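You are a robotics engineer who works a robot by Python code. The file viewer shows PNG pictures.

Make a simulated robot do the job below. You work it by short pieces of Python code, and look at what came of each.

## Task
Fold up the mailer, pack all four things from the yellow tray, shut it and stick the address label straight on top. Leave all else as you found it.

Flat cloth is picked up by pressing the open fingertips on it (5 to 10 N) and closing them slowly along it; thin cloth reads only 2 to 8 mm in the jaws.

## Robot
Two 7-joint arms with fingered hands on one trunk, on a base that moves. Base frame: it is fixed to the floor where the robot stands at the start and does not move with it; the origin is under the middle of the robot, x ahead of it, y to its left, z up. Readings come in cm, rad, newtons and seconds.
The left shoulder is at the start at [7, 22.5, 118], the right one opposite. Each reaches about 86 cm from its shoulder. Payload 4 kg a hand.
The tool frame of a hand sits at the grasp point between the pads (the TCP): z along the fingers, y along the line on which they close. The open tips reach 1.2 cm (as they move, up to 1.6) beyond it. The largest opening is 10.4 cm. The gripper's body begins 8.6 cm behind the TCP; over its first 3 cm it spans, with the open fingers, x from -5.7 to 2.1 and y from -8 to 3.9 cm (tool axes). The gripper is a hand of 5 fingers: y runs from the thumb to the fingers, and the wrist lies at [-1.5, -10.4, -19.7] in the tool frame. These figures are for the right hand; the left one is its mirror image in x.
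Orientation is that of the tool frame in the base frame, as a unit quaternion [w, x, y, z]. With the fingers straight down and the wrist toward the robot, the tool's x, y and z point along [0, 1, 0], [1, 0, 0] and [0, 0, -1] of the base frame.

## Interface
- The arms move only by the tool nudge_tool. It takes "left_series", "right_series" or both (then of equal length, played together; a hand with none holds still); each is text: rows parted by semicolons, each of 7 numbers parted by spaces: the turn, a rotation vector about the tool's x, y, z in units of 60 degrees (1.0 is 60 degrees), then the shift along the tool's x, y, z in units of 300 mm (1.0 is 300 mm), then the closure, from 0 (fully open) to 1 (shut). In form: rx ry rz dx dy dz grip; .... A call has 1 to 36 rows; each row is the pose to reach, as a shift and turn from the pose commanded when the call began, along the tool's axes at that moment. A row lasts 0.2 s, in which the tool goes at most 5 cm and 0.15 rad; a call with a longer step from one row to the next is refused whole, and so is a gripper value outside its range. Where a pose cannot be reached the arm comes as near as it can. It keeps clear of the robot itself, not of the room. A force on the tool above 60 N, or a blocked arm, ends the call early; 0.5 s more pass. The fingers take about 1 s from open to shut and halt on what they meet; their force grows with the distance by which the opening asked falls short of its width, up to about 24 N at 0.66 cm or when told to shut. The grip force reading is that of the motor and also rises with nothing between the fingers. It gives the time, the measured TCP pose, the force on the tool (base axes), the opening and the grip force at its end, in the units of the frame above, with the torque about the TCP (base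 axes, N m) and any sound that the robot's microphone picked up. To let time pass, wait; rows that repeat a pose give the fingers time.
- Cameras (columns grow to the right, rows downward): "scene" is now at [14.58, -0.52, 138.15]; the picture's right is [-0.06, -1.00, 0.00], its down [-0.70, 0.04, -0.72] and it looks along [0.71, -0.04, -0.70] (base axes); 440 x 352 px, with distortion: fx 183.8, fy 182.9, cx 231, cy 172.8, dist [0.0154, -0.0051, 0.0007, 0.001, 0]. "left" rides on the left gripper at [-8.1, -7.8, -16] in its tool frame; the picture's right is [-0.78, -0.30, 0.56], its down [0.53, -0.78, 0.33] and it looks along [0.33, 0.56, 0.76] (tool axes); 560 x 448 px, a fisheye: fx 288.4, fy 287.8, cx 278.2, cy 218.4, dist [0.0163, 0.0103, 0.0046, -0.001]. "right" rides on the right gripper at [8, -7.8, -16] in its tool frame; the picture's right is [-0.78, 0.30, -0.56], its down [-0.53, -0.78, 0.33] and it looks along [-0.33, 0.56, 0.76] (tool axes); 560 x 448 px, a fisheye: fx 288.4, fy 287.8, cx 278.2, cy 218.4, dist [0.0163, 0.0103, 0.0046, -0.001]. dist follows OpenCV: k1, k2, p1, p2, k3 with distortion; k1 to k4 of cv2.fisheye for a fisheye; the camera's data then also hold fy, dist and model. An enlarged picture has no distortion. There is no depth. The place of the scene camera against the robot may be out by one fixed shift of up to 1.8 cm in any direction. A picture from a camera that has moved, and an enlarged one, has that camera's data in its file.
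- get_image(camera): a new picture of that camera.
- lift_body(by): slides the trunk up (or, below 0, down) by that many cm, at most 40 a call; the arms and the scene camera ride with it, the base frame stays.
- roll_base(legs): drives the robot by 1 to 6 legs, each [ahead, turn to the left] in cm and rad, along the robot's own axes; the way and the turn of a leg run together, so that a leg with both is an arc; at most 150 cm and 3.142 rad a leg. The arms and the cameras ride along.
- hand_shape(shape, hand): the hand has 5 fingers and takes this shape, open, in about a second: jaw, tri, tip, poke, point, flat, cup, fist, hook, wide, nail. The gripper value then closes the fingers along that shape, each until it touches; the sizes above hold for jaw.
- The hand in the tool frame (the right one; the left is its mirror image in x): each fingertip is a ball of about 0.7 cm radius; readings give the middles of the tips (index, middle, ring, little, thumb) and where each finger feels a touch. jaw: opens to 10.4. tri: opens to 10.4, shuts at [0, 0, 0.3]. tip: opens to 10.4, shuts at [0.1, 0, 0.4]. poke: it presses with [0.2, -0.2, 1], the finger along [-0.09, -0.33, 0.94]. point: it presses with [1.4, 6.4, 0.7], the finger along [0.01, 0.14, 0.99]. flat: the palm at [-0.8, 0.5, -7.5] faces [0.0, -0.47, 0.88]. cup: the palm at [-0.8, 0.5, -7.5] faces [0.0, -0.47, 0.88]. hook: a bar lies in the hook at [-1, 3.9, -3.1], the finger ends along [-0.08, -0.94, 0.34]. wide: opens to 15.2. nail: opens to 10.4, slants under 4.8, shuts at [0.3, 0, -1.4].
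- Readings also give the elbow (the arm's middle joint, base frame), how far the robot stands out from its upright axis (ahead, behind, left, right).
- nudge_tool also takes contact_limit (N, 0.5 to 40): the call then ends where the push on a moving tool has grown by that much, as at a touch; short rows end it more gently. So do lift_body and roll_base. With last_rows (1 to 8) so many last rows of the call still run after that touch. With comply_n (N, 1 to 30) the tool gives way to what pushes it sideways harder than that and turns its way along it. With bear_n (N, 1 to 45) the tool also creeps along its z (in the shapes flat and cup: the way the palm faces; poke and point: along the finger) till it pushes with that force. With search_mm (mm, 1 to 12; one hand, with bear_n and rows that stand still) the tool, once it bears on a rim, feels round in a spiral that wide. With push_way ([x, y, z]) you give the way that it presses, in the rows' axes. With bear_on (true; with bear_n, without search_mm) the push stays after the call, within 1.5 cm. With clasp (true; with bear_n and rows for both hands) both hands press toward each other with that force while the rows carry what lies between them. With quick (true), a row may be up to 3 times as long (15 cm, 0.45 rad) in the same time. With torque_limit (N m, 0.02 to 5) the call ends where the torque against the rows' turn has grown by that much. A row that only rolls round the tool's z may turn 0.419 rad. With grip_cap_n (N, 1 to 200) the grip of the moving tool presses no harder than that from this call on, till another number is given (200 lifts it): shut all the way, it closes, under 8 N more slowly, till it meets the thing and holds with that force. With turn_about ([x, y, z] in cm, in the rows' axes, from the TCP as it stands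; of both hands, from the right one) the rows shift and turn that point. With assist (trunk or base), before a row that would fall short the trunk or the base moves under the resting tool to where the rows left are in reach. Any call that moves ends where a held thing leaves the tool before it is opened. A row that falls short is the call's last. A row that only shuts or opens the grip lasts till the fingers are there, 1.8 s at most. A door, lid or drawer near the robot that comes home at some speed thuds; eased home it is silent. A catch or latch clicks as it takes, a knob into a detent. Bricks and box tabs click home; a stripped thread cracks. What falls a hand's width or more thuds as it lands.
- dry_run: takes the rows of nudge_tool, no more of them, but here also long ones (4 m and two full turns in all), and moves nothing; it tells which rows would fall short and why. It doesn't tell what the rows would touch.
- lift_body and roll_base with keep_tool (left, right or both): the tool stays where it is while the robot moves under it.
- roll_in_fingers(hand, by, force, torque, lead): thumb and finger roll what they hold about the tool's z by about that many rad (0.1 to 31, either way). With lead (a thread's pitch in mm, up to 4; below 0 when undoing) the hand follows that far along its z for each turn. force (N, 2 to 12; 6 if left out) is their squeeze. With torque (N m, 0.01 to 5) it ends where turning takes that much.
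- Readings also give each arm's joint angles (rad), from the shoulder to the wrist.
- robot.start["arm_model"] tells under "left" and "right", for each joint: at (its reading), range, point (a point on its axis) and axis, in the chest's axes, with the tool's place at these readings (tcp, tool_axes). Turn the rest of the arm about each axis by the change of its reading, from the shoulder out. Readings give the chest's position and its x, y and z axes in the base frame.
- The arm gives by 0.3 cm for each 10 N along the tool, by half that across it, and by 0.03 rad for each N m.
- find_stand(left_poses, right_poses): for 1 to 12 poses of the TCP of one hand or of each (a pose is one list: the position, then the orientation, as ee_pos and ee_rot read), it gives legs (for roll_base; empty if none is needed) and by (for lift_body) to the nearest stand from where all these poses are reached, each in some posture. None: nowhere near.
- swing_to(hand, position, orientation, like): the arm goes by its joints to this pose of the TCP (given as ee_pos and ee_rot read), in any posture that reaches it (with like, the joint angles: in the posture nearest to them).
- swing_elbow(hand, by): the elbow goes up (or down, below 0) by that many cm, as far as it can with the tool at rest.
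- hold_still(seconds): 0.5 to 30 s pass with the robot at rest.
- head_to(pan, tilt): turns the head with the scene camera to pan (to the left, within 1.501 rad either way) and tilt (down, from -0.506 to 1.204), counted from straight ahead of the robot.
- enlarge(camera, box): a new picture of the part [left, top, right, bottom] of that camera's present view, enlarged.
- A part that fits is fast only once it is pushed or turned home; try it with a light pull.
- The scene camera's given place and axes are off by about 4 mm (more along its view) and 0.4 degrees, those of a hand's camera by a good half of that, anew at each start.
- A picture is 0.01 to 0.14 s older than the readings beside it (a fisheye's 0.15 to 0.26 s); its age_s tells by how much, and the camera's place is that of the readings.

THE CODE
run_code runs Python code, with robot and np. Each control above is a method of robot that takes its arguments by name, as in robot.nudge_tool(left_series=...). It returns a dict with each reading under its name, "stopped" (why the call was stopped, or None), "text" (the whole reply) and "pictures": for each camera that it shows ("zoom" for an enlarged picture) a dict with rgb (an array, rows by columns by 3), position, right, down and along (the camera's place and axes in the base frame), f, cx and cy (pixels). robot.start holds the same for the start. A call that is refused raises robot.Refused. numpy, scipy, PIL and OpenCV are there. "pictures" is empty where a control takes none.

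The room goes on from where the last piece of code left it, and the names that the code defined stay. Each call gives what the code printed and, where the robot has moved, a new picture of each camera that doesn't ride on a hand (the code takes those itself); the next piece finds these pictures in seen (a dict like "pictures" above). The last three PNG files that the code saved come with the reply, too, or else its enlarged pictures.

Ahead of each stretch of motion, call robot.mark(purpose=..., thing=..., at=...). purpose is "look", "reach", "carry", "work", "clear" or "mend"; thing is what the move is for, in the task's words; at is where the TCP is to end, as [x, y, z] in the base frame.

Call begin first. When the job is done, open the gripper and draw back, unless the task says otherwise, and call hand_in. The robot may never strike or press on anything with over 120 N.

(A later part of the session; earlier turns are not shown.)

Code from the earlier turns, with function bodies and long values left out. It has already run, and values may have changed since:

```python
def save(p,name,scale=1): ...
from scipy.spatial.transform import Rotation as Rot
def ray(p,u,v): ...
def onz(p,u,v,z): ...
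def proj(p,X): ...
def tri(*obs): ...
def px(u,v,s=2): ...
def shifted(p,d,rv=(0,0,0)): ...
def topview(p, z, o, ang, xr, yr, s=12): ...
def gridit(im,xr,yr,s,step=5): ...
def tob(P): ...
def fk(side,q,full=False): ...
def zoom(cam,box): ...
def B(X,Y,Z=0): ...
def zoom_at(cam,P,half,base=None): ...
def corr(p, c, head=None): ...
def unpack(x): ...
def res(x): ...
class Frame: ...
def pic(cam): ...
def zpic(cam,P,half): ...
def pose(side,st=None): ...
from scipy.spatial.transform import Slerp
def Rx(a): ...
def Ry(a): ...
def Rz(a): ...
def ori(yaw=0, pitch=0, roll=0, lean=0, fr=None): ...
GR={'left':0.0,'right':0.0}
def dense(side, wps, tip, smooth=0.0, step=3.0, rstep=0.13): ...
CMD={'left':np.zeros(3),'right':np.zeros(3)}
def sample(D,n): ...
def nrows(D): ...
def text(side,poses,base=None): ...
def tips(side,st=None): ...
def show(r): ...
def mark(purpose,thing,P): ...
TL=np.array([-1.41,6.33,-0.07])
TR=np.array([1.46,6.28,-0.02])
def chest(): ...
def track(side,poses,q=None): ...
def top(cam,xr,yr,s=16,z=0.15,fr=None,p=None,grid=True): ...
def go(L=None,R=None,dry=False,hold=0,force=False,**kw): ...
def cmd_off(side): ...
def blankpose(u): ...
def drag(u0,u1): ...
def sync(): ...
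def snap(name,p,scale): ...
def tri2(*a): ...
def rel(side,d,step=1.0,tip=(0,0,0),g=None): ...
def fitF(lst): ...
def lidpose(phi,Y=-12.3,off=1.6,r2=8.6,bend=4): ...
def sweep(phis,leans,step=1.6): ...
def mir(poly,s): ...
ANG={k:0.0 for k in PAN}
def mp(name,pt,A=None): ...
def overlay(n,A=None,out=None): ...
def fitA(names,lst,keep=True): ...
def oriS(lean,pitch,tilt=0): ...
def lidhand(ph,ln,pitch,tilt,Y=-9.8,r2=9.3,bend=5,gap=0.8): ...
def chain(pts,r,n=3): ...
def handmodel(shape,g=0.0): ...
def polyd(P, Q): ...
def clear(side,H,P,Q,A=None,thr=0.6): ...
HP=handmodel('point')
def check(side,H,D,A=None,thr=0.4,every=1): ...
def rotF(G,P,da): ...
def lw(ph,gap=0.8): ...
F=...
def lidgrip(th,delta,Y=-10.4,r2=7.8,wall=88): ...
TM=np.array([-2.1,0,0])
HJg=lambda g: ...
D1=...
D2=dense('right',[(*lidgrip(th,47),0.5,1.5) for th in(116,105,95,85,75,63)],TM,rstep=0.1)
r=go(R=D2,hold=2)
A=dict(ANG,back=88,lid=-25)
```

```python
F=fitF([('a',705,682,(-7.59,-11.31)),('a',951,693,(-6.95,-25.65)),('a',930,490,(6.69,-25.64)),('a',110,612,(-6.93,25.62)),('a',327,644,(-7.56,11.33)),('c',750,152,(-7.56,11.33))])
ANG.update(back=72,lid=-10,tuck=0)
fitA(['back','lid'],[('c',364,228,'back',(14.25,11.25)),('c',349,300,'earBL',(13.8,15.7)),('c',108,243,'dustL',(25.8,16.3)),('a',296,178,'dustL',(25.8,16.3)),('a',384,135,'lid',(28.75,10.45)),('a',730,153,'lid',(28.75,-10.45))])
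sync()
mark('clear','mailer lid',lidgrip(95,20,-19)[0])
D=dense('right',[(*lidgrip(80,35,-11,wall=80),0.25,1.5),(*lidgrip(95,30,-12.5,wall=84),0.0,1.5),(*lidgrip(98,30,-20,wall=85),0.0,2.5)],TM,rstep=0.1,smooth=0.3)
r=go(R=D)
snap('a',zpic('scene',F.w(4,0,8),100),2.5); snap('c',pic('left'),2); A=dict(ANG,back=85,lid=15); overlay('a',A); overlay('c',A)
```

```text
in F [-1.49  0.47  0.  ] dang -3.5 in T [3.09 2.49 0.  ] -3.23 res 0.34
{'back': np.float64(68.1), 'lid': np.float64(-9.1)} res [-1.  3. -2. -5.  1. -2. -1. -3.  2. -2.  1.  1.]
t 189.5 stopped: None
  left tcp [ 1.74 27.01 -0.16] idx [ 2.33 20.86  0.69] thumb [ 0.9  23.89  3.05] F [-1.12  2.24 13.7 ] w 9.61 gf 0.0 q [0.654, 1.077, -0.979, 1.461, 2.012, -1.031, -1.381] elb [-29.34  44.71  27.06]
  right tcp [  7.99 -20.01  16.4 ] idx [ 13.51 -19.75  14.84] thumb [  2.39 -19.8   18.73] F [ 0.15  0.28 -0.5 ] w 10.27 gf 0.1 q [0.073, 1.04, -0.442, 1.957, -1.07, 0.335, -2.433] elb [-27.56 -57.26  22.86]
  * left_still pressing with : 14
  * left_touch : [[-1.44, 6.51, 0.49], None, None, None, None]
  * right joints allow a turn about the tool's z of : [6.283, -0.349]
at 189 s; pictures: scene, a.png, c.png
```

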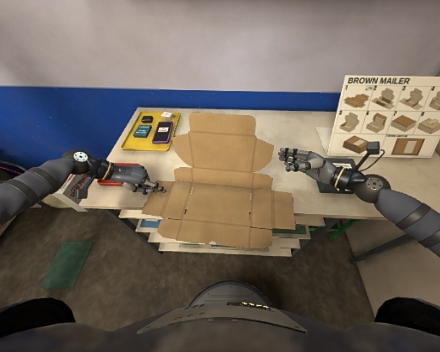

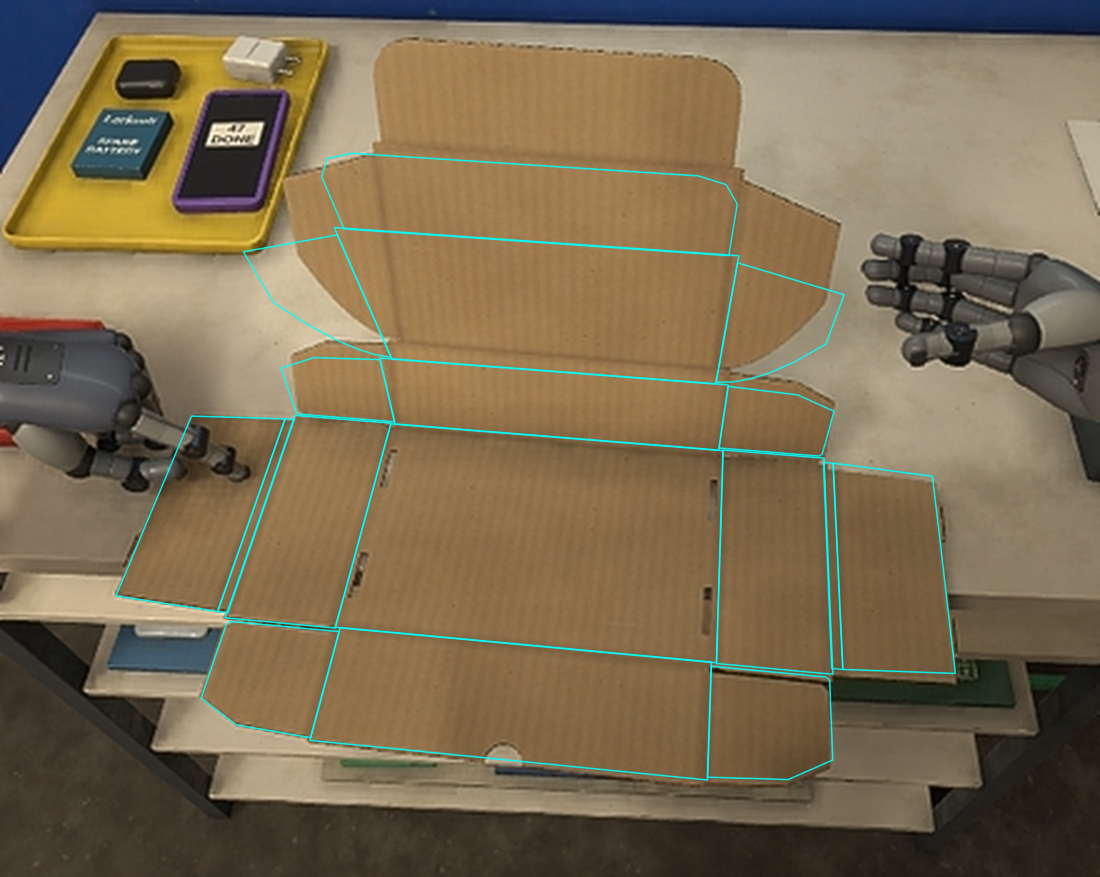

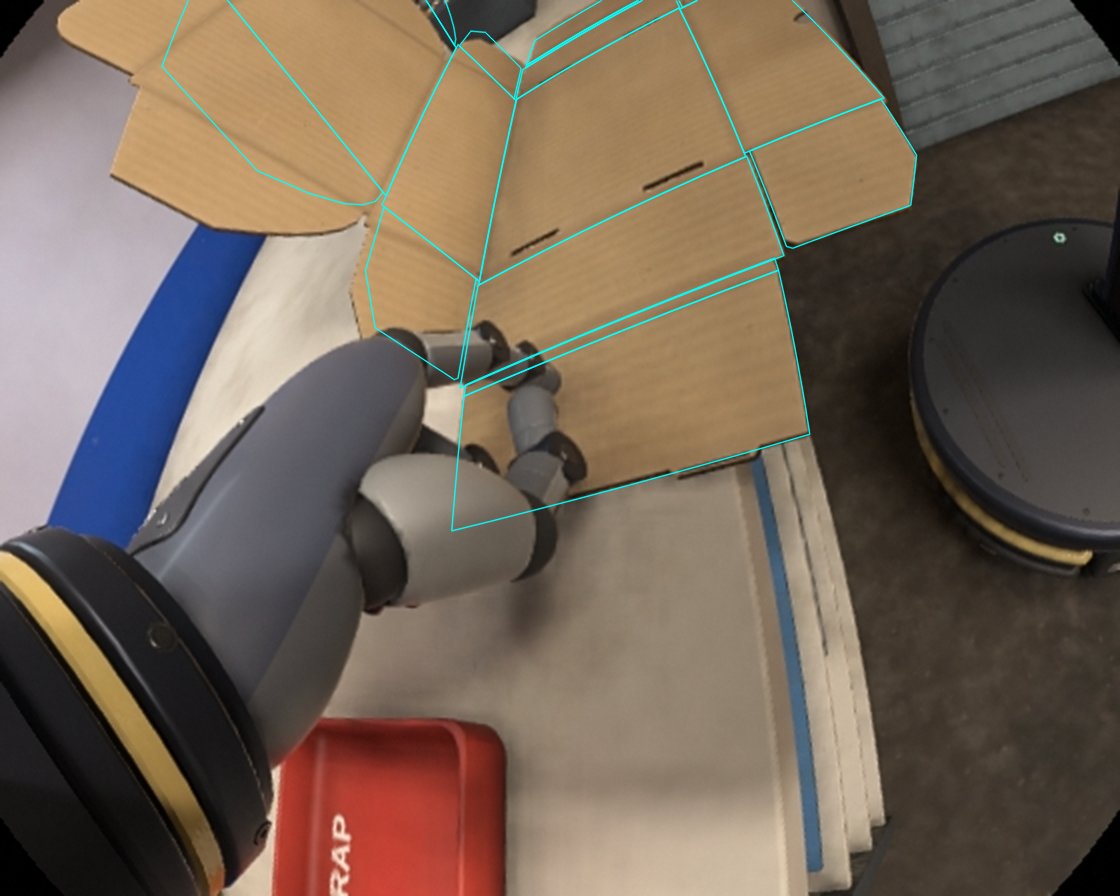

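```python
F=fitF([('a',711,668,(-7.59,-11.31)),('a',953,680,(-6.95,-25.65)),('a',932,481,(6.69,-25.64)),('a',115,597,(-6.93,25.62)),('a',337,630,(-7.56,11.33)),('c',749,151,(-7.56,11.33))])
ANG.update(back=72,lid=0,tuck=0)
fitA(['back','lid'],[('c',367,217,'back',(14.25,11.25)),('c',351,292,'earBL',(13.8,15.7)),('c',111,174,'dustL',(25.8,16.3)),('a',283,180,'dustL',(25.8,16.3)),('a',373,143,'lid',(28.75,10.45)),('a',744,170,'lid',(28.75,-10.45))])
PL=np.array([1.8,5.5,0.8]); QL=ori(-88,-8,lean=8)
for fr in(0,60,100,138): print(fr,clear('left',HP,F.w(PL)-QL@TL,QL,dict(ANG,front=fr),thr=1))
def fw(ph,r=5.4,off=0.8,Y=-3.5):
    u=np.clip((ph-40)/95,0,1)
    return F.w(mp('front',(-7.5-r,Y,-off),dict(ANG,front=ph))),ori(-135,-68+18*u)
def hh(Ha,Pa,Qa,sa,Hb,Pb,Qb,sb):
    out=[]
    for ka,Sa in Ha.items():
        for kb,Sb in Hb.items():
            A_=Pa+(Sa[:,:3]*([-1,1,1] if sa=='left' else 1))@Qa.T; B_=Pb+(Sb[:,:3]*([-1,1,1] if sb=='left' else 1))@Qb.T
            out.append((round(float((np.linalg.norm(A_[:,None]-B_[None],axis=2)-Sa[:,3][:,None]-Sb[:,3][None]).min()),1),ka,kb))
    return min(out)
for ph in(-18,0,30,60,90,115,138):
    P,Q=fw(ph); print(ph,F.b(P),clear('right',HP,P-Q@TR,Q,dict(ANG,front=max(ph,0))),hh(HP,P-Q@TR,Q,'right',HP,F.w(PL)-QL@TL,QL,'left'))
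tl=tips('left')[0]
DL=dense('left',[(F.w(tl+[0,0,1.5]),None,None,0.8),(F.w(1.5,18,3.5),None,None,3),(F.w(PL+[0,1,2.5]),QL,None,3.5),(F.w(PL+[0,0,0.6]),None,None,1.5),(F.w(PL+[0,0,-0.1]),None,None,0.5)],TL,smooth=0.3)
DR=dense('right',[(F.w(0,-24,13),ori(-100,-80,lean=25),None,4),(F.w(-15,-12,6),ori(-130,-68),None,4),(F.w(-16.8,-6.5,0),ori(-135,-68),None,3),(F.w(-16.2,-6.2,-2.6),None,None,2)],TR,smooth=0.5)
check('left',HP,DL); check('right',HP,DR)
ps=go(DL,DR,dry=True)
seq=[(fw(ph)[0]-fw(ph)[1]@TR,fw(ph)[1]) for ph in range(-20,140,15)]
for a in track('right',ps['right']+seq)[-11:]: print(a[0],round(a[1],2),a[3],a[4])
```

```text
in F [-0.19  0.03  0.  ] dang -0.29 in T [2.9  2.53 0.  ] -3.52 res 0.15
{'back': np.float64(71.4), 'lid': np.float64(4.9)} res [ 0.  6.  0. -5. -1.  0. -4.  1. -3. -1. -4. -3.]
0 [('idx', 'floor', -0.2), ('idx', 'table', 0.0)]
60 [('idx', 'floor', -0.2), ('idx', 'table', 0.0)]
100 [('idx', 'floor', -0.2), ('idx', 'table', 0.0)]
138 [('idx', 'floor', -0.2), ('idx', 'table', 0.0)]
-18 [-12.39  -3.5   -2.3 ] [('idx', 'front', -0.4)] (14.7, 'thumb', 'idx')
0 [-12.9   -3.5   -0.67] [('idx', 'front', -0.8)] (15.2, 'thumb', 'idx')
30 [-12.58  -3.5    2.14] [('idx', 'front', -0.3)] (15.2, 'idx', 'idx')
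60 [-10.89  -3.5    4.41] [('idx', 'front', 0.0)] (13.9, 'idx', 'idx')
90 [-8.3  -3.5   5.53] [('idx', 'front', 0.0)] (12.0, 'idx', 'idx')
115 [-5.94 -3.5   5.36] [('idx', 'front', -0.0)] (10.2, 'thumb', 'idx')
138 [-4.02 -3.5   4.34] [('idx', 'front', -0.0)] (8.6, 'thumb', 'idx')
 row 0 [('idx', 'inL', -0.8), ('idx', 'table', -0.6), ('thumb', 'inL', 0.4)]
 row 1 [('idx', 'inL', -0.0), ('idx', 'table', 0.2)]
 row 10 [('idx', 'floor', -0.1), ('idx', 'table', 0.1)]
 row 11 [('idx', 'floor', -0.3), ('idx', 'table', -0.1)]
18 rows: right hand would fall short: row 8, 9, 10, 11, 12, 13, 14, 15, 16, 17, 18 (row 8: joint 4 at its end (1 is at the shoulder); short by 1.8 cm and 0.087 rad; the last pose is in reach with the trunk moved by 5.0 cm; with assist the robot looks for a place from which the rows are in reach)
  end left q [ 0.81  0.82 -1.12  1.8   1.35 -1.1  -0.88] elb [-22.4   39.64  24.39] wr [ 1.17 19.47 22.62] maxerr 3.7640326589668916e-14
  end right q [-1.15  2.57  0.62  2.51  0.09 -2.01 -0.77] elb [ -5.04 -43.88  50.25] wr [-13.33 -21.84  29.98] maxerr 44.58120072536732
[-1.15  2.57  0.69  2.51  0.18 -2.01 -0.73] 44.16 [ -5.03 -43.8   50.33] [-13.23 -20.96  30.94]
[-1.15  2.57  0.71  2.51  0.23 -2.01 -0.71] 43.48 [ -5.03 -43.76  50.37] [-13.2  -20.57  31.39]
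[-1.15  2.57  0.75  2.51  0.29 -2.01 -0.69] 42.57 [ -5.03 -43.71  50.43] [-13.18 -20.05  32.03]
[-1.15  2.57  0.83  2.51  0.37 -1.59 -0.9 ] 33.82 [ -5.03 -43.62  50.56] [-13.18 -19.    33.46]
[-1.15  2.57  0.87  2.51  0.42 -1.49 -0.96] 30.41 [ -5.03 -43.57  50.63] [-13.22 -18.51  34.2 ]
[-1.15  2.57  0.94  2.51  0.56 -1.33 -1.06] 25.29 [ -5.04 -43.5   50.75] [-13.31 -17.77  35.44]
[-1.15  2.57  0.99  2.51  0.69 -1.22 -1.17] 21.0 [ -5.05 -43.46  50.83] [-13.43 -17.25  36.4 ]
[-1.15  2.57  1.02  2.46  0.82 -1.12 -1.3 ] 18.73 [ -5.06 -43.43  50.89] [-11.89 -16.49  37.02]
[-1.15  2.57  1.04  2.38  0.94 -1.05 -1.43] 17.79 [ -5.06 -43.42  50.92] [ -9.6  -15.79  37.45]
[-1.15  2.57  1.04  2.31  1.06 -1.01 -1.56] 17.55 [ -5.06 -43.41  50.92] [ -7.28 -15.37  37.75]
[-1.15  2.57  1.04  2.23  1.15 -0.97 -1.67] 17.91 [ -5.06 -43.42  50.91] [ -5.01 -15.21  37.9 ]
at 189 s; pictures: scene
```

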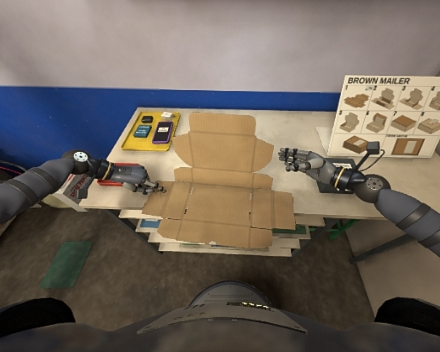

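```python
mark('reach','mailer floor and front wall',F.w(PL))
ST=robot.hand_shape(shape='point',hand='right'); GR['right']=0
ST=robot.lift_body(by=7); sync(); show(ST)
DL=dense('left',[(F.w(PL+[0,2,4]),QL,None,3.5),(F.w(PL+[0,0,0.7]),None,None,1.8),(F.w(PL+[0,0,-0.1]),None,None,0.5)],TL,smooth=0.3)
DR=dense('right',[(F.w(0,-24,12),ori(-95,-80,lean=15),None,4),(F.w(-15.5,-14,3),ori(-120,-68),None,4),(F.w(-16.8,-7.5,-1),ori(-130,-68),None,3),(F.w(-16.0,-6.5,-2.8),None,None,2)],TR,smooth=0.5)
check('left',HP,DL); check('right',HP,DR)
ps=go(DL,DR,dry=True)
def fw(ph,r=5.4,off=0.8,Y=-3.5):
    u=np.clip((ph-40)/95,0,1)
    return F.w(mp('front',(-7.5-r,Y,-off),dict(ANG,front=ph))),ori(-130,-68+18*u)
seq=[(fw(ph)[0]-fw(ph)[1]@TR,fw(ph)[1]) for ph in range(-20,140,15)]
for a in track('right',ps['right']+seq)[-12::2]: print(a[0],round(a[1],2),a[3],a[4])
```

```text
t 192.5 stopped: None
  left tcp [ 1.77 27.12  6.03] idx [ 2.36 20.85  6.71] thumb [ 0.97 23.9   9.15] F [-0.39  0.07  0.9 ] w 9.59 gf 0.1 q [0.66, 1.073, -0.998, 1.466, 1.977, -1.018, -1.36] elb [-29.32  44.34  34.07]
  right tcp [  8.41 -19.83  23.25] idx [ 14.68 -19.78  22.08] thumb [ 11.93 -22.53  23.67] F [-0.73 -0.68  0.6 ] w 0.03 gf 0.0 q [0.086, 1.049, -0.461, 1.953, -1.044, 0.326, -2.45] elb [-26.87 -57.48  30.35]
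 row 7 [('idx', 'floor', -0.1), ('idx', 'table', 0.1)]
 row 8 [('idx', 'floor', -0.3), ('idx', 'table', -0.1)]
18 rows: right hand would fall short: row 14, 15, 16, 17, 18 (row 14: joint 4, 5 at its end (1 is at the shoulder); short by 1.8 cm and 0.052 rad; another posture of the arm reaches the last pose; with assist the robot looks for a place from which the rows are in reach)
  end left q [ 0.74  0.77 -1.18  1.66  1.31 -0.97 -0.97] elb [-22.62  38.41  29.  ] wr [ 1.16 19.47 22.62] maxerr 7.125383348285503e-14
  end right q [ 0.8   0.46 -2.06  2.26 -2.86  1.34  1.34] elb [-11.18 -40.78  24.9 ] wr [-26.43 -13.99  21.01] maxerr 8.10243041115529
[ 0.8   0.46 -2.06  2.26 -2.86  1.34  1.34] 6.7 [-11.18 -40.78  24.9 ] [-26.43 -13.99  21.01]
[ 1.16  0.22 -2.27  2.19 -2.86  1.26  1.67] 2.22 [ -3.3  -32.31  32.83] [-22.86 -10.82  21.84]
[ 1.26  0.18 -2.28  2.26 -2.86  1.28  1.73] 0.72 [ -1.91 -30.87  35.93] [-22.72 -10.79  24.58]
[ 1.31  0.23 -2.17  2.28 -2.73  1.26  1.61] 0.0 [ -1.47 -32.34  37.55] [-20.5   -9.91  27.55]
[ 1.37  0.26 -2.06  2.22 -2.48  1.2   1.45] 0.0 [ -0.95 -33.09  39.8 ] [-16.48  -8.09  29.85]
[ 1.41  0.27 -2.    2.1  -2.26  1.15  1.27] 0.0 [ -0.72 -33.18  40.93] [-12.08  -6.21  30.5 ]
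at 192 s; pictures: scene
```

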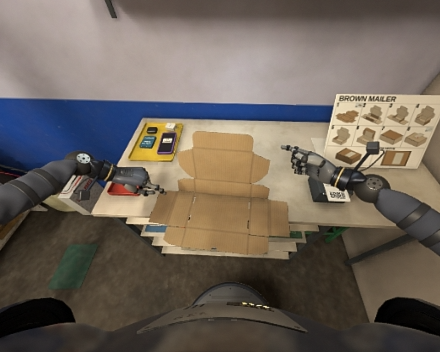

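```python
def drytxt(side,D):
    n=nrows(D); ps=sample(D,n); idx=np.unique(np.linspace(0,n-1,min(n,36)).round().astype(int))
    return robot.dry_run(**{side+'_series':text(side,[ps[i] for i in idx])})['text'].split('\n')[0][:150],ps
for yaw,pit,ln in[(-115,-65,0),(-105,-60,10),(-100,-55,20),(-110,-50,10),(-90,-50,30),(-115,-55,0)]:
    def fw(ph,r=5.5,off=0.8,Y=-3.5):
        u=np.clip((ph-40)/95,0,1)
        return F.w(mp('front',(-7.5-r,Y,-off),dict(ANG,front=ph))),ori(yaw,pit+(-45-pit)*u,lean=ln)
    Q=fw(0)[1]
    wp=[(F.w(0,-24,12),ori(-92,-75,lean=15),None,4),(F.w(-15.5,-13,3),Q,None,4),(F.w(-16.5,-6,-1),Q,None,3),(F.w(-15.5,-5,-2.8),None,None,2)]+[(*fw(ph),None,1.5) for ph in range(-22,140,16)]
    t,ps=drytxt('right',dense('right',wp,TR,smooth=0.3)); tr=track('right',ps)
    P,Q=fw(-22); P2,Q2=fw(0)
    print(yaw,pit,ln,t,'\n   q5 min',min(a[0][4] for a in tr).round(2),'q4 max',max(a[0][3] for a in tr).round(2),clear('right',HP,P-Q@TR,Q),clear('right',HP,P2-Q2@TR,Q2))
```

```text
-115 -65 0 right hand would fall short: row 14, 15, 16, 17, 18, 19, 20 (row 14: joint 4, 5 at its end (1 is at the shoulder); short by 1.5 cm and 0.017 rad; anot 
   q5 min -2.86 q4 max 2.51 [('idx', 'front', -0.8), ('thumb', 'front', 0.4)] [('idx', 'front', -0.8)]
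-105 -60 10 right hand would fall short: row 12, 13, 14, 15, 16, 17, 18, 19, 20, 21, 22, 23, 24 (row 12: joint 4 at its end (1 is at the shoulder); short by 1.0 c 
   q5 min -2.86 q4 max 2.51 [('idx', 'front', -0.9), ('thumb', 'front', 0.4)] [('idx', 'front', -0.8)]
-100 -55 20 right hand would fall short: row 11, 12, 13, 14, 15, 16, 17, 18, 19, 20, 21, 22, 23, 24, 25, 26, 27, 28, 29, 30, 31 (row 11: joint 4 at its end (1 is  
   q5 min -2.86 q4 max 2.51 [('idx', 'front', -0.8), ('thumb', 'front', 0.3)] [('idx', 'front', -0.9)]
-110 -50 10 right hand would fall short: row 11, 12, 13 (row 11: joint 4 at its end (1 is at the shoulder); short by 1.0 cm and 0.035 rad; another posture of the  
   q5 min -2.86 q4 max 2.51 [('idx', 'front', -0.8), ('thumb', 'front', 0.5)] [('idx', 'front', -0.8)]
-90 -50 30 right hand would fall short: row 11, 12, 13, 14, 15, 16, 17, 18, 19, 20, 21, 22, 23, 24, 25, 26, 27, 28, 29, 30, 31 (row 11: joint 4 at its end (1 is  
   q5 min -2.86 q4 max 2.51 [('idx', 'front', -0.7), ('thumb', 'front', 0.1)] [('idx', 'front', -0.9)]
-115 -55 0 every row is in reach 
   q5 min -2.84 q4 max 2.51 [('idx', 'front', -0.7), ('thumb', 'front', 0.5)] [('idx', 'front', -0.8)]
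at 192 s; pictures: scene
```

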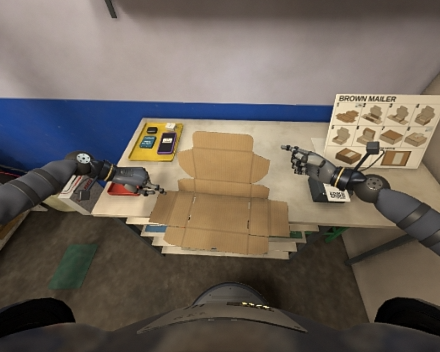

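```python
def fw(ph,r=5.4,off=0.8,Y=-3.0):
    u=np.clip((ph-40)/95,0,1)
    return F.w(mp('front',(-7.5-r,Y,-off),dict(ANG,front=ph))),ori(-133,-68+20*u)
Q=fw(0)[1]; P=F.w(-17.5,-7,2.5)-Q@TR
a=track('right',[(P,Q)]*6,q=[0.8,0.6,-1.6,2.3,0.2,-1.3,-1.6])[-1]; print(a); qt=a[0]
seq=[(F.w(-16,-6,-2.8)-Q@TR,Q)]+[(fw(ph)[0]-fw(ph)[1]@TR,fw(ph)[1]) for ph in range(-20,140,15)]
for a in track('right',seq,q=qt)[::2]: print(a[0],round(a[1],2),a[3],a[4])
def jpath(side,q1,H,n=12,A=None):
    q0=np.array(ST[side+'_joint angles']); c,Ac=chest()
    for t in np.linspace(0,1,n+1):
        T_,M=fk(side,q0+(q1-q0)*t); Pw=c+Ac@T_; Qw=Ac@M
        print(round(t,2),F.b(Pw+Qw@(TR if side=='right' else TL)),clear(side,H,Pw,Qw,A,thr=2.5))
jpath('right',qt,HP)
```

```text
(array([ 0.63,  0.49, -1.87,  2.39, -0.04, -1.53, -1.95]), np.float64(1.6758116906701668e-14), np.float64(4.122107664884478e-16), array([-14.59, -41.7 ,  22.43]), array([-27.85, -13.76,  25.39]))
[ 0.6   0.49 -1.87  2.21 -0.06 -1.35 -1.94] 0.0 [-15.24 -41.71  21.96] [-26.35 -12.76  20.09]
[ 0.66  0.42 -1.79  2.16  0.07 -1.37 -1.99] 0.0 [-13.21 -39.18  22.39] [-23.16  -9.76  21.75]
[ 0.69  0.41 -1.76  2.24  0.12 -1.45 -2.  ] 0.0 [-12.43 -38.89  22.93] [-23.08  -9.76  24.58]
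[ 0.77  0.39 -1.69  2.26  0.29 -1.51 -2.03] 0.0 [-10.4  -37.95  24.44] [-20.73  -8.82  27.61]
[ 0.88  0.35 -1.62  2.19  0.55 -1.53 -2.07] 0.0 [ -7.72 -36.55  26.94] [-16.44  -6.88  29.99]
[ 0.98  0.32 -1.59  2.06  0.76 -1.5  -2.14] 0.0 [ -5.69 -35.32  29.36] [-11.74  -4.87  30.65]
0.0 [ 14.82 -19.78  22.26] []
0.08 [ 14.66 -16.97  22.56] []
0.17 [ 14.26 -14.46  22.33] []
0.25 [ 13.5  -12.12  21.49] [('idx', 'lid', 1.1), ('idx', 'tuck', 1.4), ('idx', 'dustR', 1.2)]
0.33 [12.27 -9.87 20.05] [('idx', 'lid', -0.2), ('idx', 'tuck', 0.1), ('idx', 'dustR', -0.0)]
0.42 [10.43 -7.71 18.09] [('idx', 'lid', 1.2), ('idx', 'dustR', 2.2)]
0.5 [ 7.89 -5.68 15.74] []
0.58 [ 4.61 -3.96 13.15] []
0.67 [ 0.66 -2.75 10.49] []
0.75 [-3.82 -2.28  7.95] []
0.83 [-8.56 -2.76  5.67] []
0.92 [-13.25  -4.32   3.81] []
1.0 [-17.5  -7.    2.5] []
at 192 s; pictures: none, as the robot has not moved
```

```python
def jposes(side,qs,n=20):
    q0=np.array(ST[side+'_joint angles']); c,Ac=chest(); p0,R0=pose(side)
    T0,M0=fk(side,q0); dp=p0-(c+Ac@T0); dR=R0@(Ac@M0).T
    from scipy.interpolate import CubicSpline
    ts=[0]+[t for t,q in qs]; sp=CubicSpline(ts,[q0]+[q for t,q in qs],bc_type='natural'); out=[]
    for t in np.linspace(0,1,n+1)[1:]:
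        T_,M=fk(side,sp(t)); out.append((c+Ac@T_+dp*(1-t),Slerp([0,1],Rot.from_matrix([dR,np.eye(3)]))(t).as_matrix()@Ac@M))
    return out
q0=np.array(ST['right_joint angles']); qm=(q0+qt)/2; qm[5]=-0.3; qm[3]=2.3; qm[0]-=0.15; qm[1]+=0.08
JP=jposes('right',[(0.5,qm),(1,qt)],16)
for P,Q in JP[1::2]: print(F.b(P+Q@TR),clear('right',HP,P,Q,thr=2))
wp=[(P+Q@TR,Q,None,3.5) for P,Q in JP]
Q=fw(0)[1]
wp2=[(F.w(-17,-6.7,-1.5),Q,None,2.5),(F.w(-15.6,-5.5,-3),None,None,2)]
wp3=[(*fw(ph),None,1.5) for ph in range(-22,140,16)]
print(drytxt('right',dense('right',wp+wp2,TR))[0]); print(drytxt('right',dense('right',wp+wp2+wp3,TR))[0])
check('right',HP,dense('right',wp+wp2,TR))
```

```text
[  9.67 -13.45  20.88] []
[ 4.61 -8.26 19.94] []
[ 0.11 -4.22 18.91] []
[-3.7  -1.23 17.05] []
[-7.19  0.59 13.84] []
[-11.02   0.72   9.59] []
[-14.87  -1.68   5.34] []
[-17.5  -7.    2.5] []
right hand would fall short: row 18, 19 (row 18: the arm would meet the robot's body; short by 2.7 cm and 0.14 rad; another posture of the arm reaches
right hand would fall short: row 17, 18 (row 17: the arm would meet the robot's body; short by 0.9 cm and 0.052 rad; another posture of the arm reache
at 192 s; pictures: scene
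```

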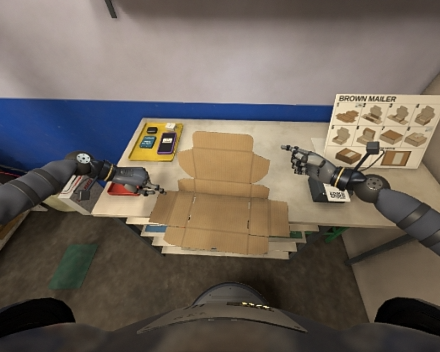

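```python
mark('reach','mailer floor and front wall',F.w(PL))
ST=robot.roll_base(legs=[[-8,0]]); sync(); show(ST); print(ST['robot x, y, heading'])
Q=fw(0)[1]; P=F.w(-17.5,-7,2.5)-Q@TR
qt=track('right',[(P,Q)]*6,q=[0.8,0.6,-1.6,2.2,0.3,-1.3,-1.8])[-1][0]; print(qt)
q0=np.array(ST['right_joint angles']); qm=(q0+qt)/2; qm[5]=-0.3; qm[1]+=0.05; qm[0]-=0.05
JP=jposes('right',[(0.5,qm),(1,qt)],16)
for P,Q in JP[1::2]: print(F.b(P+Q@TR),clear('right',HP,P,Q,thr=2))
wp=[(P+Q@TR,Q,None,3.5) for P,Q in JP]
print(drytxt('right',dense('right',wp+wp2,TR))[0]); print(drytxt('right',dense('right',wp+wp2+wp3,TR))[0])
snap('a',zpic('scene',F.w(2,0,6),80),2.5); overlay('a')
```

```text
t 194.1 stopped: None
  left tcp [-5.91 26.28  6.03] idx [-5.33 20.01  6.71] thumb [-6.71 23.06  9.15] F [ 0.46 -0.28 -0.6 ] w 9.59 gf 0.1 q [0.66, 1.073, -0.998, 1.468, 1.977, -1.018, -1.358] elb [-37.16  43.5   34.2 ]
  right tcp [  0.84 -20.67  23.25] idx [  7.11 -20.6   22.09] thumb [  4.27 -23.35  23.77] F [ 0.51  0.01 -0.3 ] w 0.03 gf 0.0 q [0.086, 1.049, -0.461, 1.955, -1.044, 0.325, -2.45] elb [-34.75 -58.21  30.28]
[2.81, 28.53, 0.277]
[ 0.8   0.53 -1.77  2.29  0.19 -1.36 -2.  ]
[  5.84 -16.3   21.99] []
[  4.32 -12.36  21.08] []
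[ 2.55 -8.74 19.37] []
[ 0.27 -5.49 16.76] []
[-2.89 -2.94 13.27] []
[-7.28 -1.77  9.22] []
[-12.54  -2.91   5.3 ] []
[-17.5  -7.    2.5] []
every row is in reach
every row is in reach
at 194 s; pictures: scene, a.png
```

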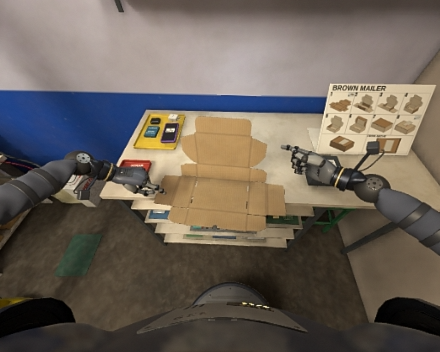

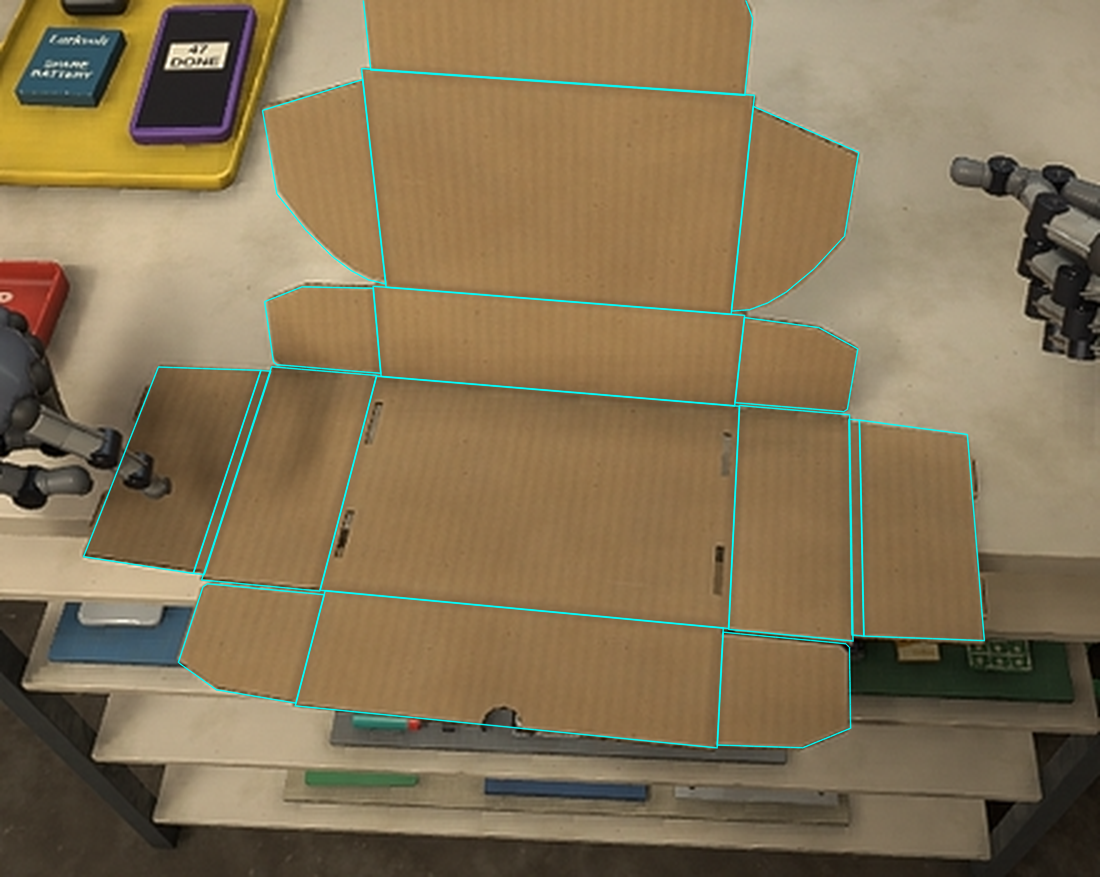

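```python
DL=dense('left',[(F.w(PL+[-0.5,2,4]),QL,None,3.5),(F.w(PL+[0,0,0.7]),None,None,1.8),(F.w(PL+[0,0,-0.05]),None,None,0.5)],TL,smooth=0.3)
DR=dense('right',wp+wp2,TR,smooth=0.3)
n=max(nrows(DL),nrows(DR)); print(min(hh(HP,a[0],a[1],'left',HP,b[0],b[1],'right') for a,b in zip(sample(DL,n),sample(DR,n))))
r=go(DL,DR)
r=go(rel('left',[0,0,-0.3],0.3),bear_n=20,bear_on=True,hold=5)
snap('a',zpic('scene',F.w(0,0,4),70),2.5); overlay('a'); snap('c',pic('left'),2); overlay('c')
```

```text
(10.4, 'idx', 'idx')
t 199.2 stopped: None
  left tcp [ 2.74 11.78  1.89] idx [1.7  5.5  0.91] thumb [0.74 8.26 3.98] F [-1.56  2.1   5.4 ] w 0.01 gf 0.1 q [0.876, 0.621, -1.203, 1.33, 1.475, -1.007, -1.176] elb [-25.31  34.27  29.72]
  right tcp [-15.14  -2.78   2.99] idx [-15.76  -5.33  -2.83] thumb [-16.29  -6.63   1.23] F [-0.02 -0.1  -1.  ] w 0.03 gf 0.0 q [0.637, 0.51, -1.662, 2.086, 0.138, -1.213, -2.129] elb [-22.04 -42.8   22.99]
  * left_touch : [[-1.75, 6.85, 0.53], None, None, None, None]
  * left joints allow a turn about the tool's z of : [2.269, -3.316]
  * right joints allow a turn about the tool's z of : [5.934, -1.92]
t 200.6 stopped: None
  left tcp [ 2.92 11.93  1.74] idx [1.84 5.63 0.95] thumb [0.9  8.49 3.93] F [-2.62  6.45 19.6 ] w 0.01 gf 0.1 q [0.866, 0.611, -1.185, 1.295, 1.513, -1.005, -1.232] elb [-25.52  33.78  29.46]
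  right tcp [-15.35  -2.65   3.03] idx [-15.97  -5.21  -2.78] thumb [-16.52  -6.5    1.28] F [1.07 0.32 0.8 ] w 0.03 gf 0.0 q [0.637, 0.51, -1.662, 2.084, 0.138, -1.213, -2.129] elb [-22.04 -42.8   22.99]
  * left_mean force : [-3.43, 5.48, 18.08]
  * left_still pressing with : 20
  * left_touch : [[-1.9, 6.77, 0.53], None, None, None, None]
  * right_mean force : [-0.11, -0.13, 0.19]
  * left joints allow a turn about the tool's z of : [2.094, -3.316]
at 201 s; pictures: scene, a.png, c.png
```

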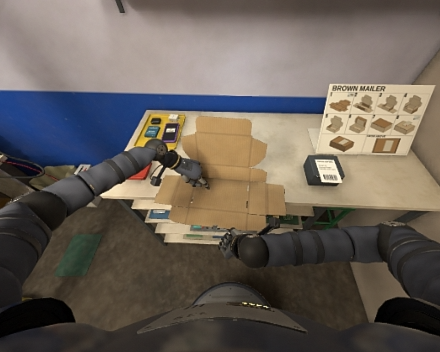

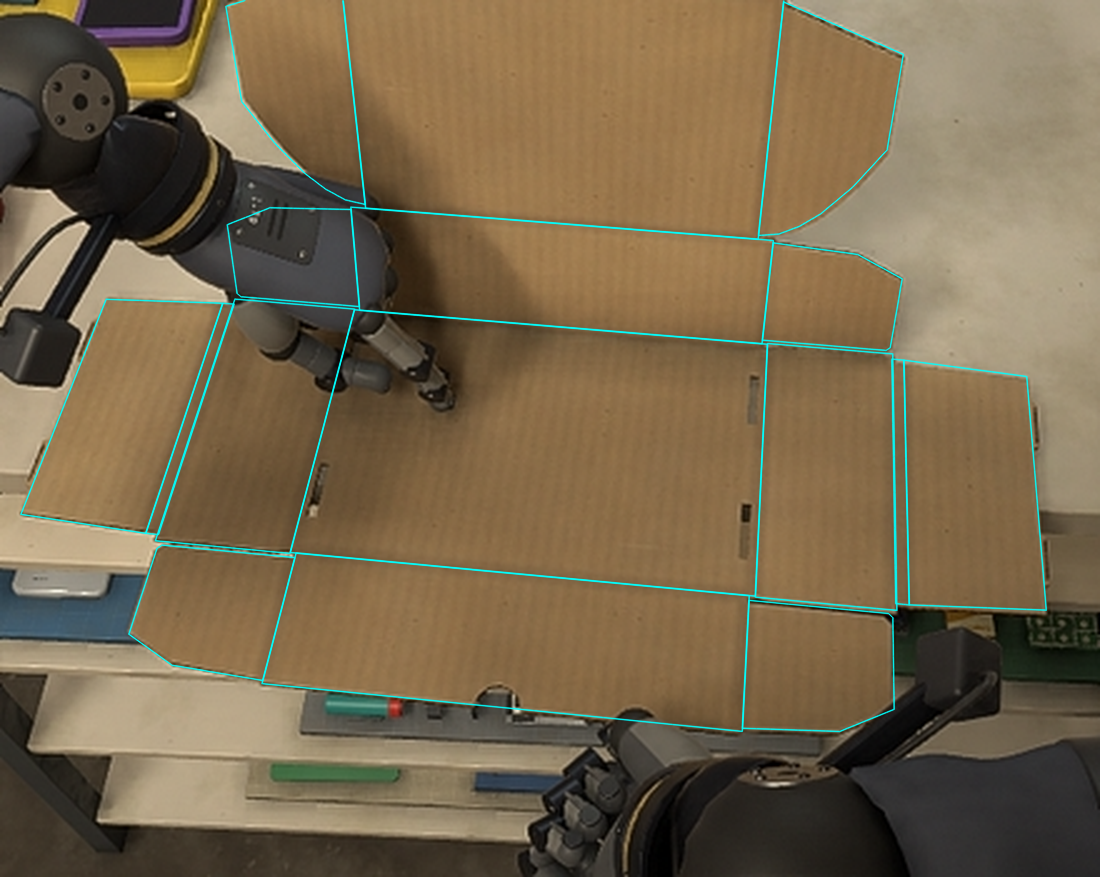

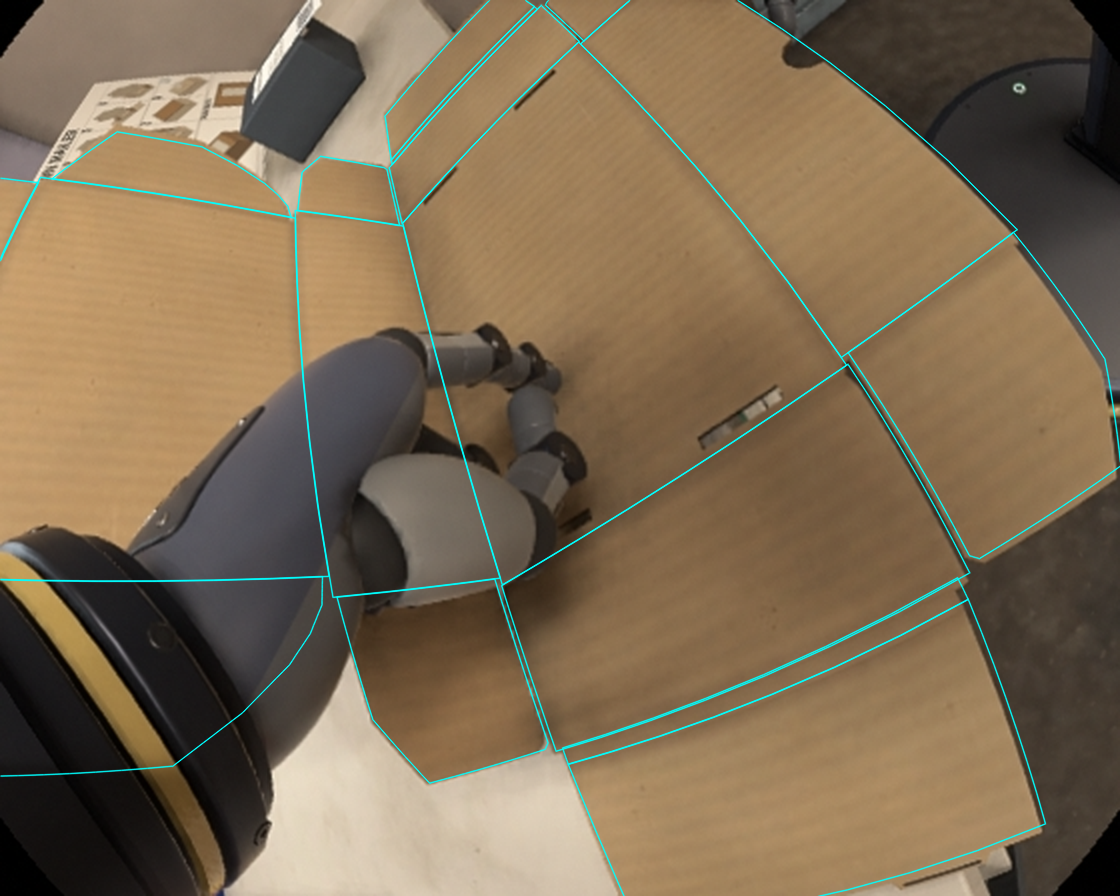

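```python
mark('work','mailer front wall',fw(135)[0])
sync()
r=go(R=dense('right',[(*fw(ph),None,1.1) for ph in list(range(-22,100,12))+[110]],TR,smooth=0.2),hold=1)
snap('a',zpic('scene',F.w(0,0,4),70),2.5); snap('c',pic('left'),2); A=dict(ANG,front=110); overlay('a',A); overlay('c',A)
```

```text
t 204.7 stopped: None
  left tcp [ 3.31 11.42  1.43] idx [2.35 4.82 0.68] thumb [1.32 7.96 3.63] F [ 2.95  0.6  21.5 ] w 0.01 gf 0.0 q [0.859, 0.602, -1.18, 1.281, 1.515, -0.984, -1.232] elb [-25.59  33.58  29.45]
  right tcp [-5.26  0.64 10.84] idx [-6.58 -2.83  6.01] thumb [-6.66 -3.45 10.08] F [-3.05 -1.19  1.  ] w 9.59 gf 0.0 q [0.955, 0.319, -1.431, 1.868, 0.803, -1.463, -2.379] elb [-13.75 -36.32  28.87]
  * left_still pressing with : 20
  * left_touch : [[-1.85, 6.95, 0.29], None, None, None, None]
  * right_touch : [[1.81, 5.78, 0.51], None, None, None, None]
  * right joints allow a turn about the tool's z of : [3.491, -2.094]
at 205 s; pictures: scene, a.png, c.png
```

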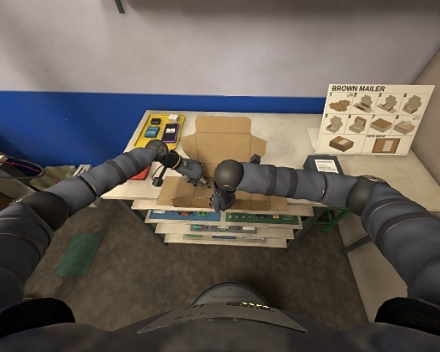

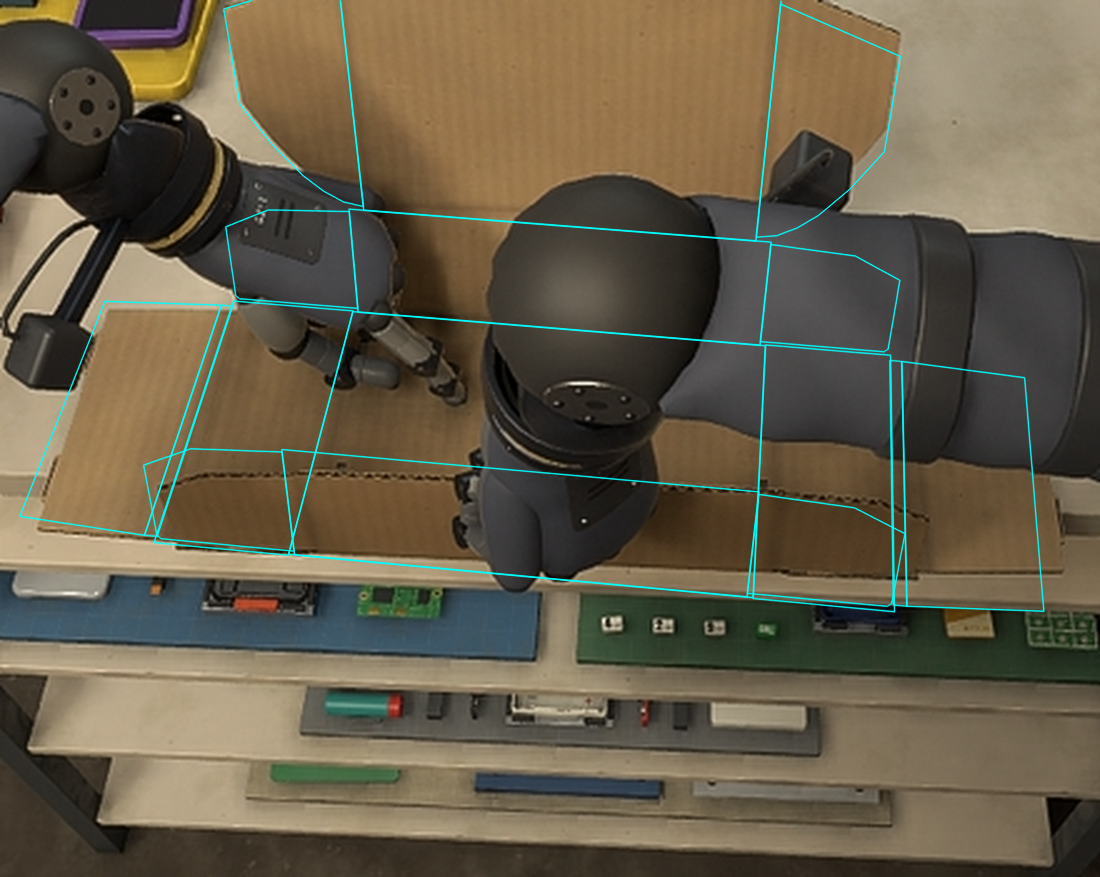

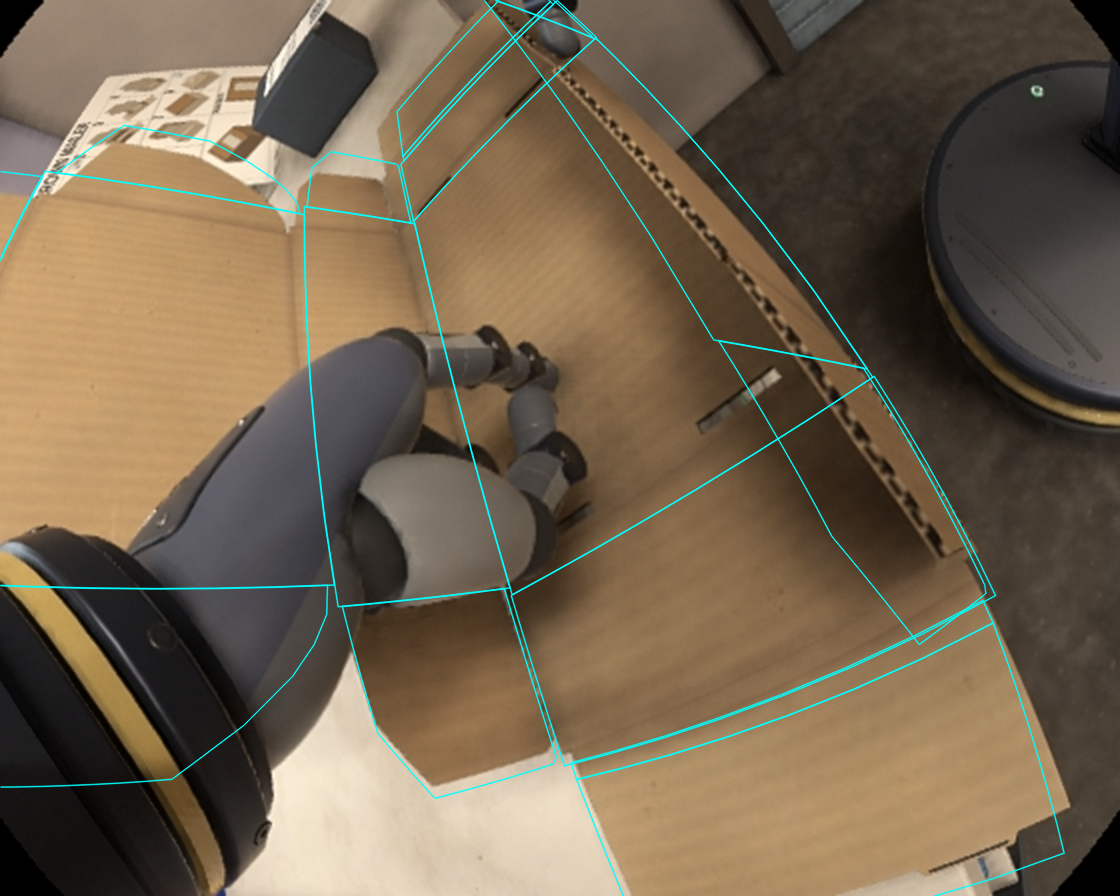

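```python
F=fitF([('a',38,529,(-6.93,25.62)),('a',108,308,(6.68,25.59)),('a',1062,571,(-6.95,-25.65)),('c',1069,806,(-6.93,25.62)),('c',378,131,(6.69,-25.64))])
ANG['front']=96
fitA(['front'],[('c',944,555,'earFL',(-12.5,18.2)),('a',929,521,'earFR',(-12.5,-18.2)),('a',160,490,'earFL',(-12.5,18.2))])
print(tips('right')[0],F.b(fw(ANG['front'])[0]))
sync(); print(CMD['right']@F.R)
r=go(R=dense('right',[(*fw(ph,r=5.5),None,1.0) for ph in (108,118,128,138,143)],TR),hold=3)
snap('a',zpic('scene',F.w(0,0,4),70),2.5); snap('c',pic('left'),2); A=dict(ANG,front=138); overlay('a',A); overlay('c',A)
```

```text
in F [ 1.   -0.74  0.  ] dang 3.18 in T [3.85 1.73 0.  ] -0.34 res 0.08
{'front': np.float64(95.8)} res [ 5.  4. -0. -4. -2. -4.]
[-7.68 -1.67  6.01] [-7.75 -3.    5.58]
[ 0.39  0.1  -0.4 ]
t 207.1 stopped: None
  left tcp [ 2.93 11.71  1.64] idx [1.64 5.43 0.91] thumb [0.75 8.37 3.84] F [ 3.98 -1.86 19.5 ] w 0.01 gf 0.3 q [0.859, 0.6, -1.18, 1.283, 1.513, -0.983, -1.229] elb [-24.6   35.82  29.34]
  right tcp [-2.19  1.29  9.29] idx [-4.22 -2.78  4.63] thumb [-3.65 -2.82  8.89] F [-6.72  1.99  3.  ] w 9.59 gf 0.1 q [1.007, 0.284, -1.417, 1.667, 0.941, -1.44, -2.571] elb [-15.77 -33.54  30.19]
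  * left_mean force : [3.82, -2.34, 19.81]
  * left_still pressing with : 20
  * left_touch : [[-1.82, 6.84, 0.49], None, None, None, None]
  * right_mean force : [-5.91, -0.12, 3.84]
  * right_touch : [[1.81, 6.96, 0.48], None, None, None, None]
  * right joints allow a turn about the tool's z of : [3.491, -2.094]
at 207 s; pictures: scene, a.png, c.png
```

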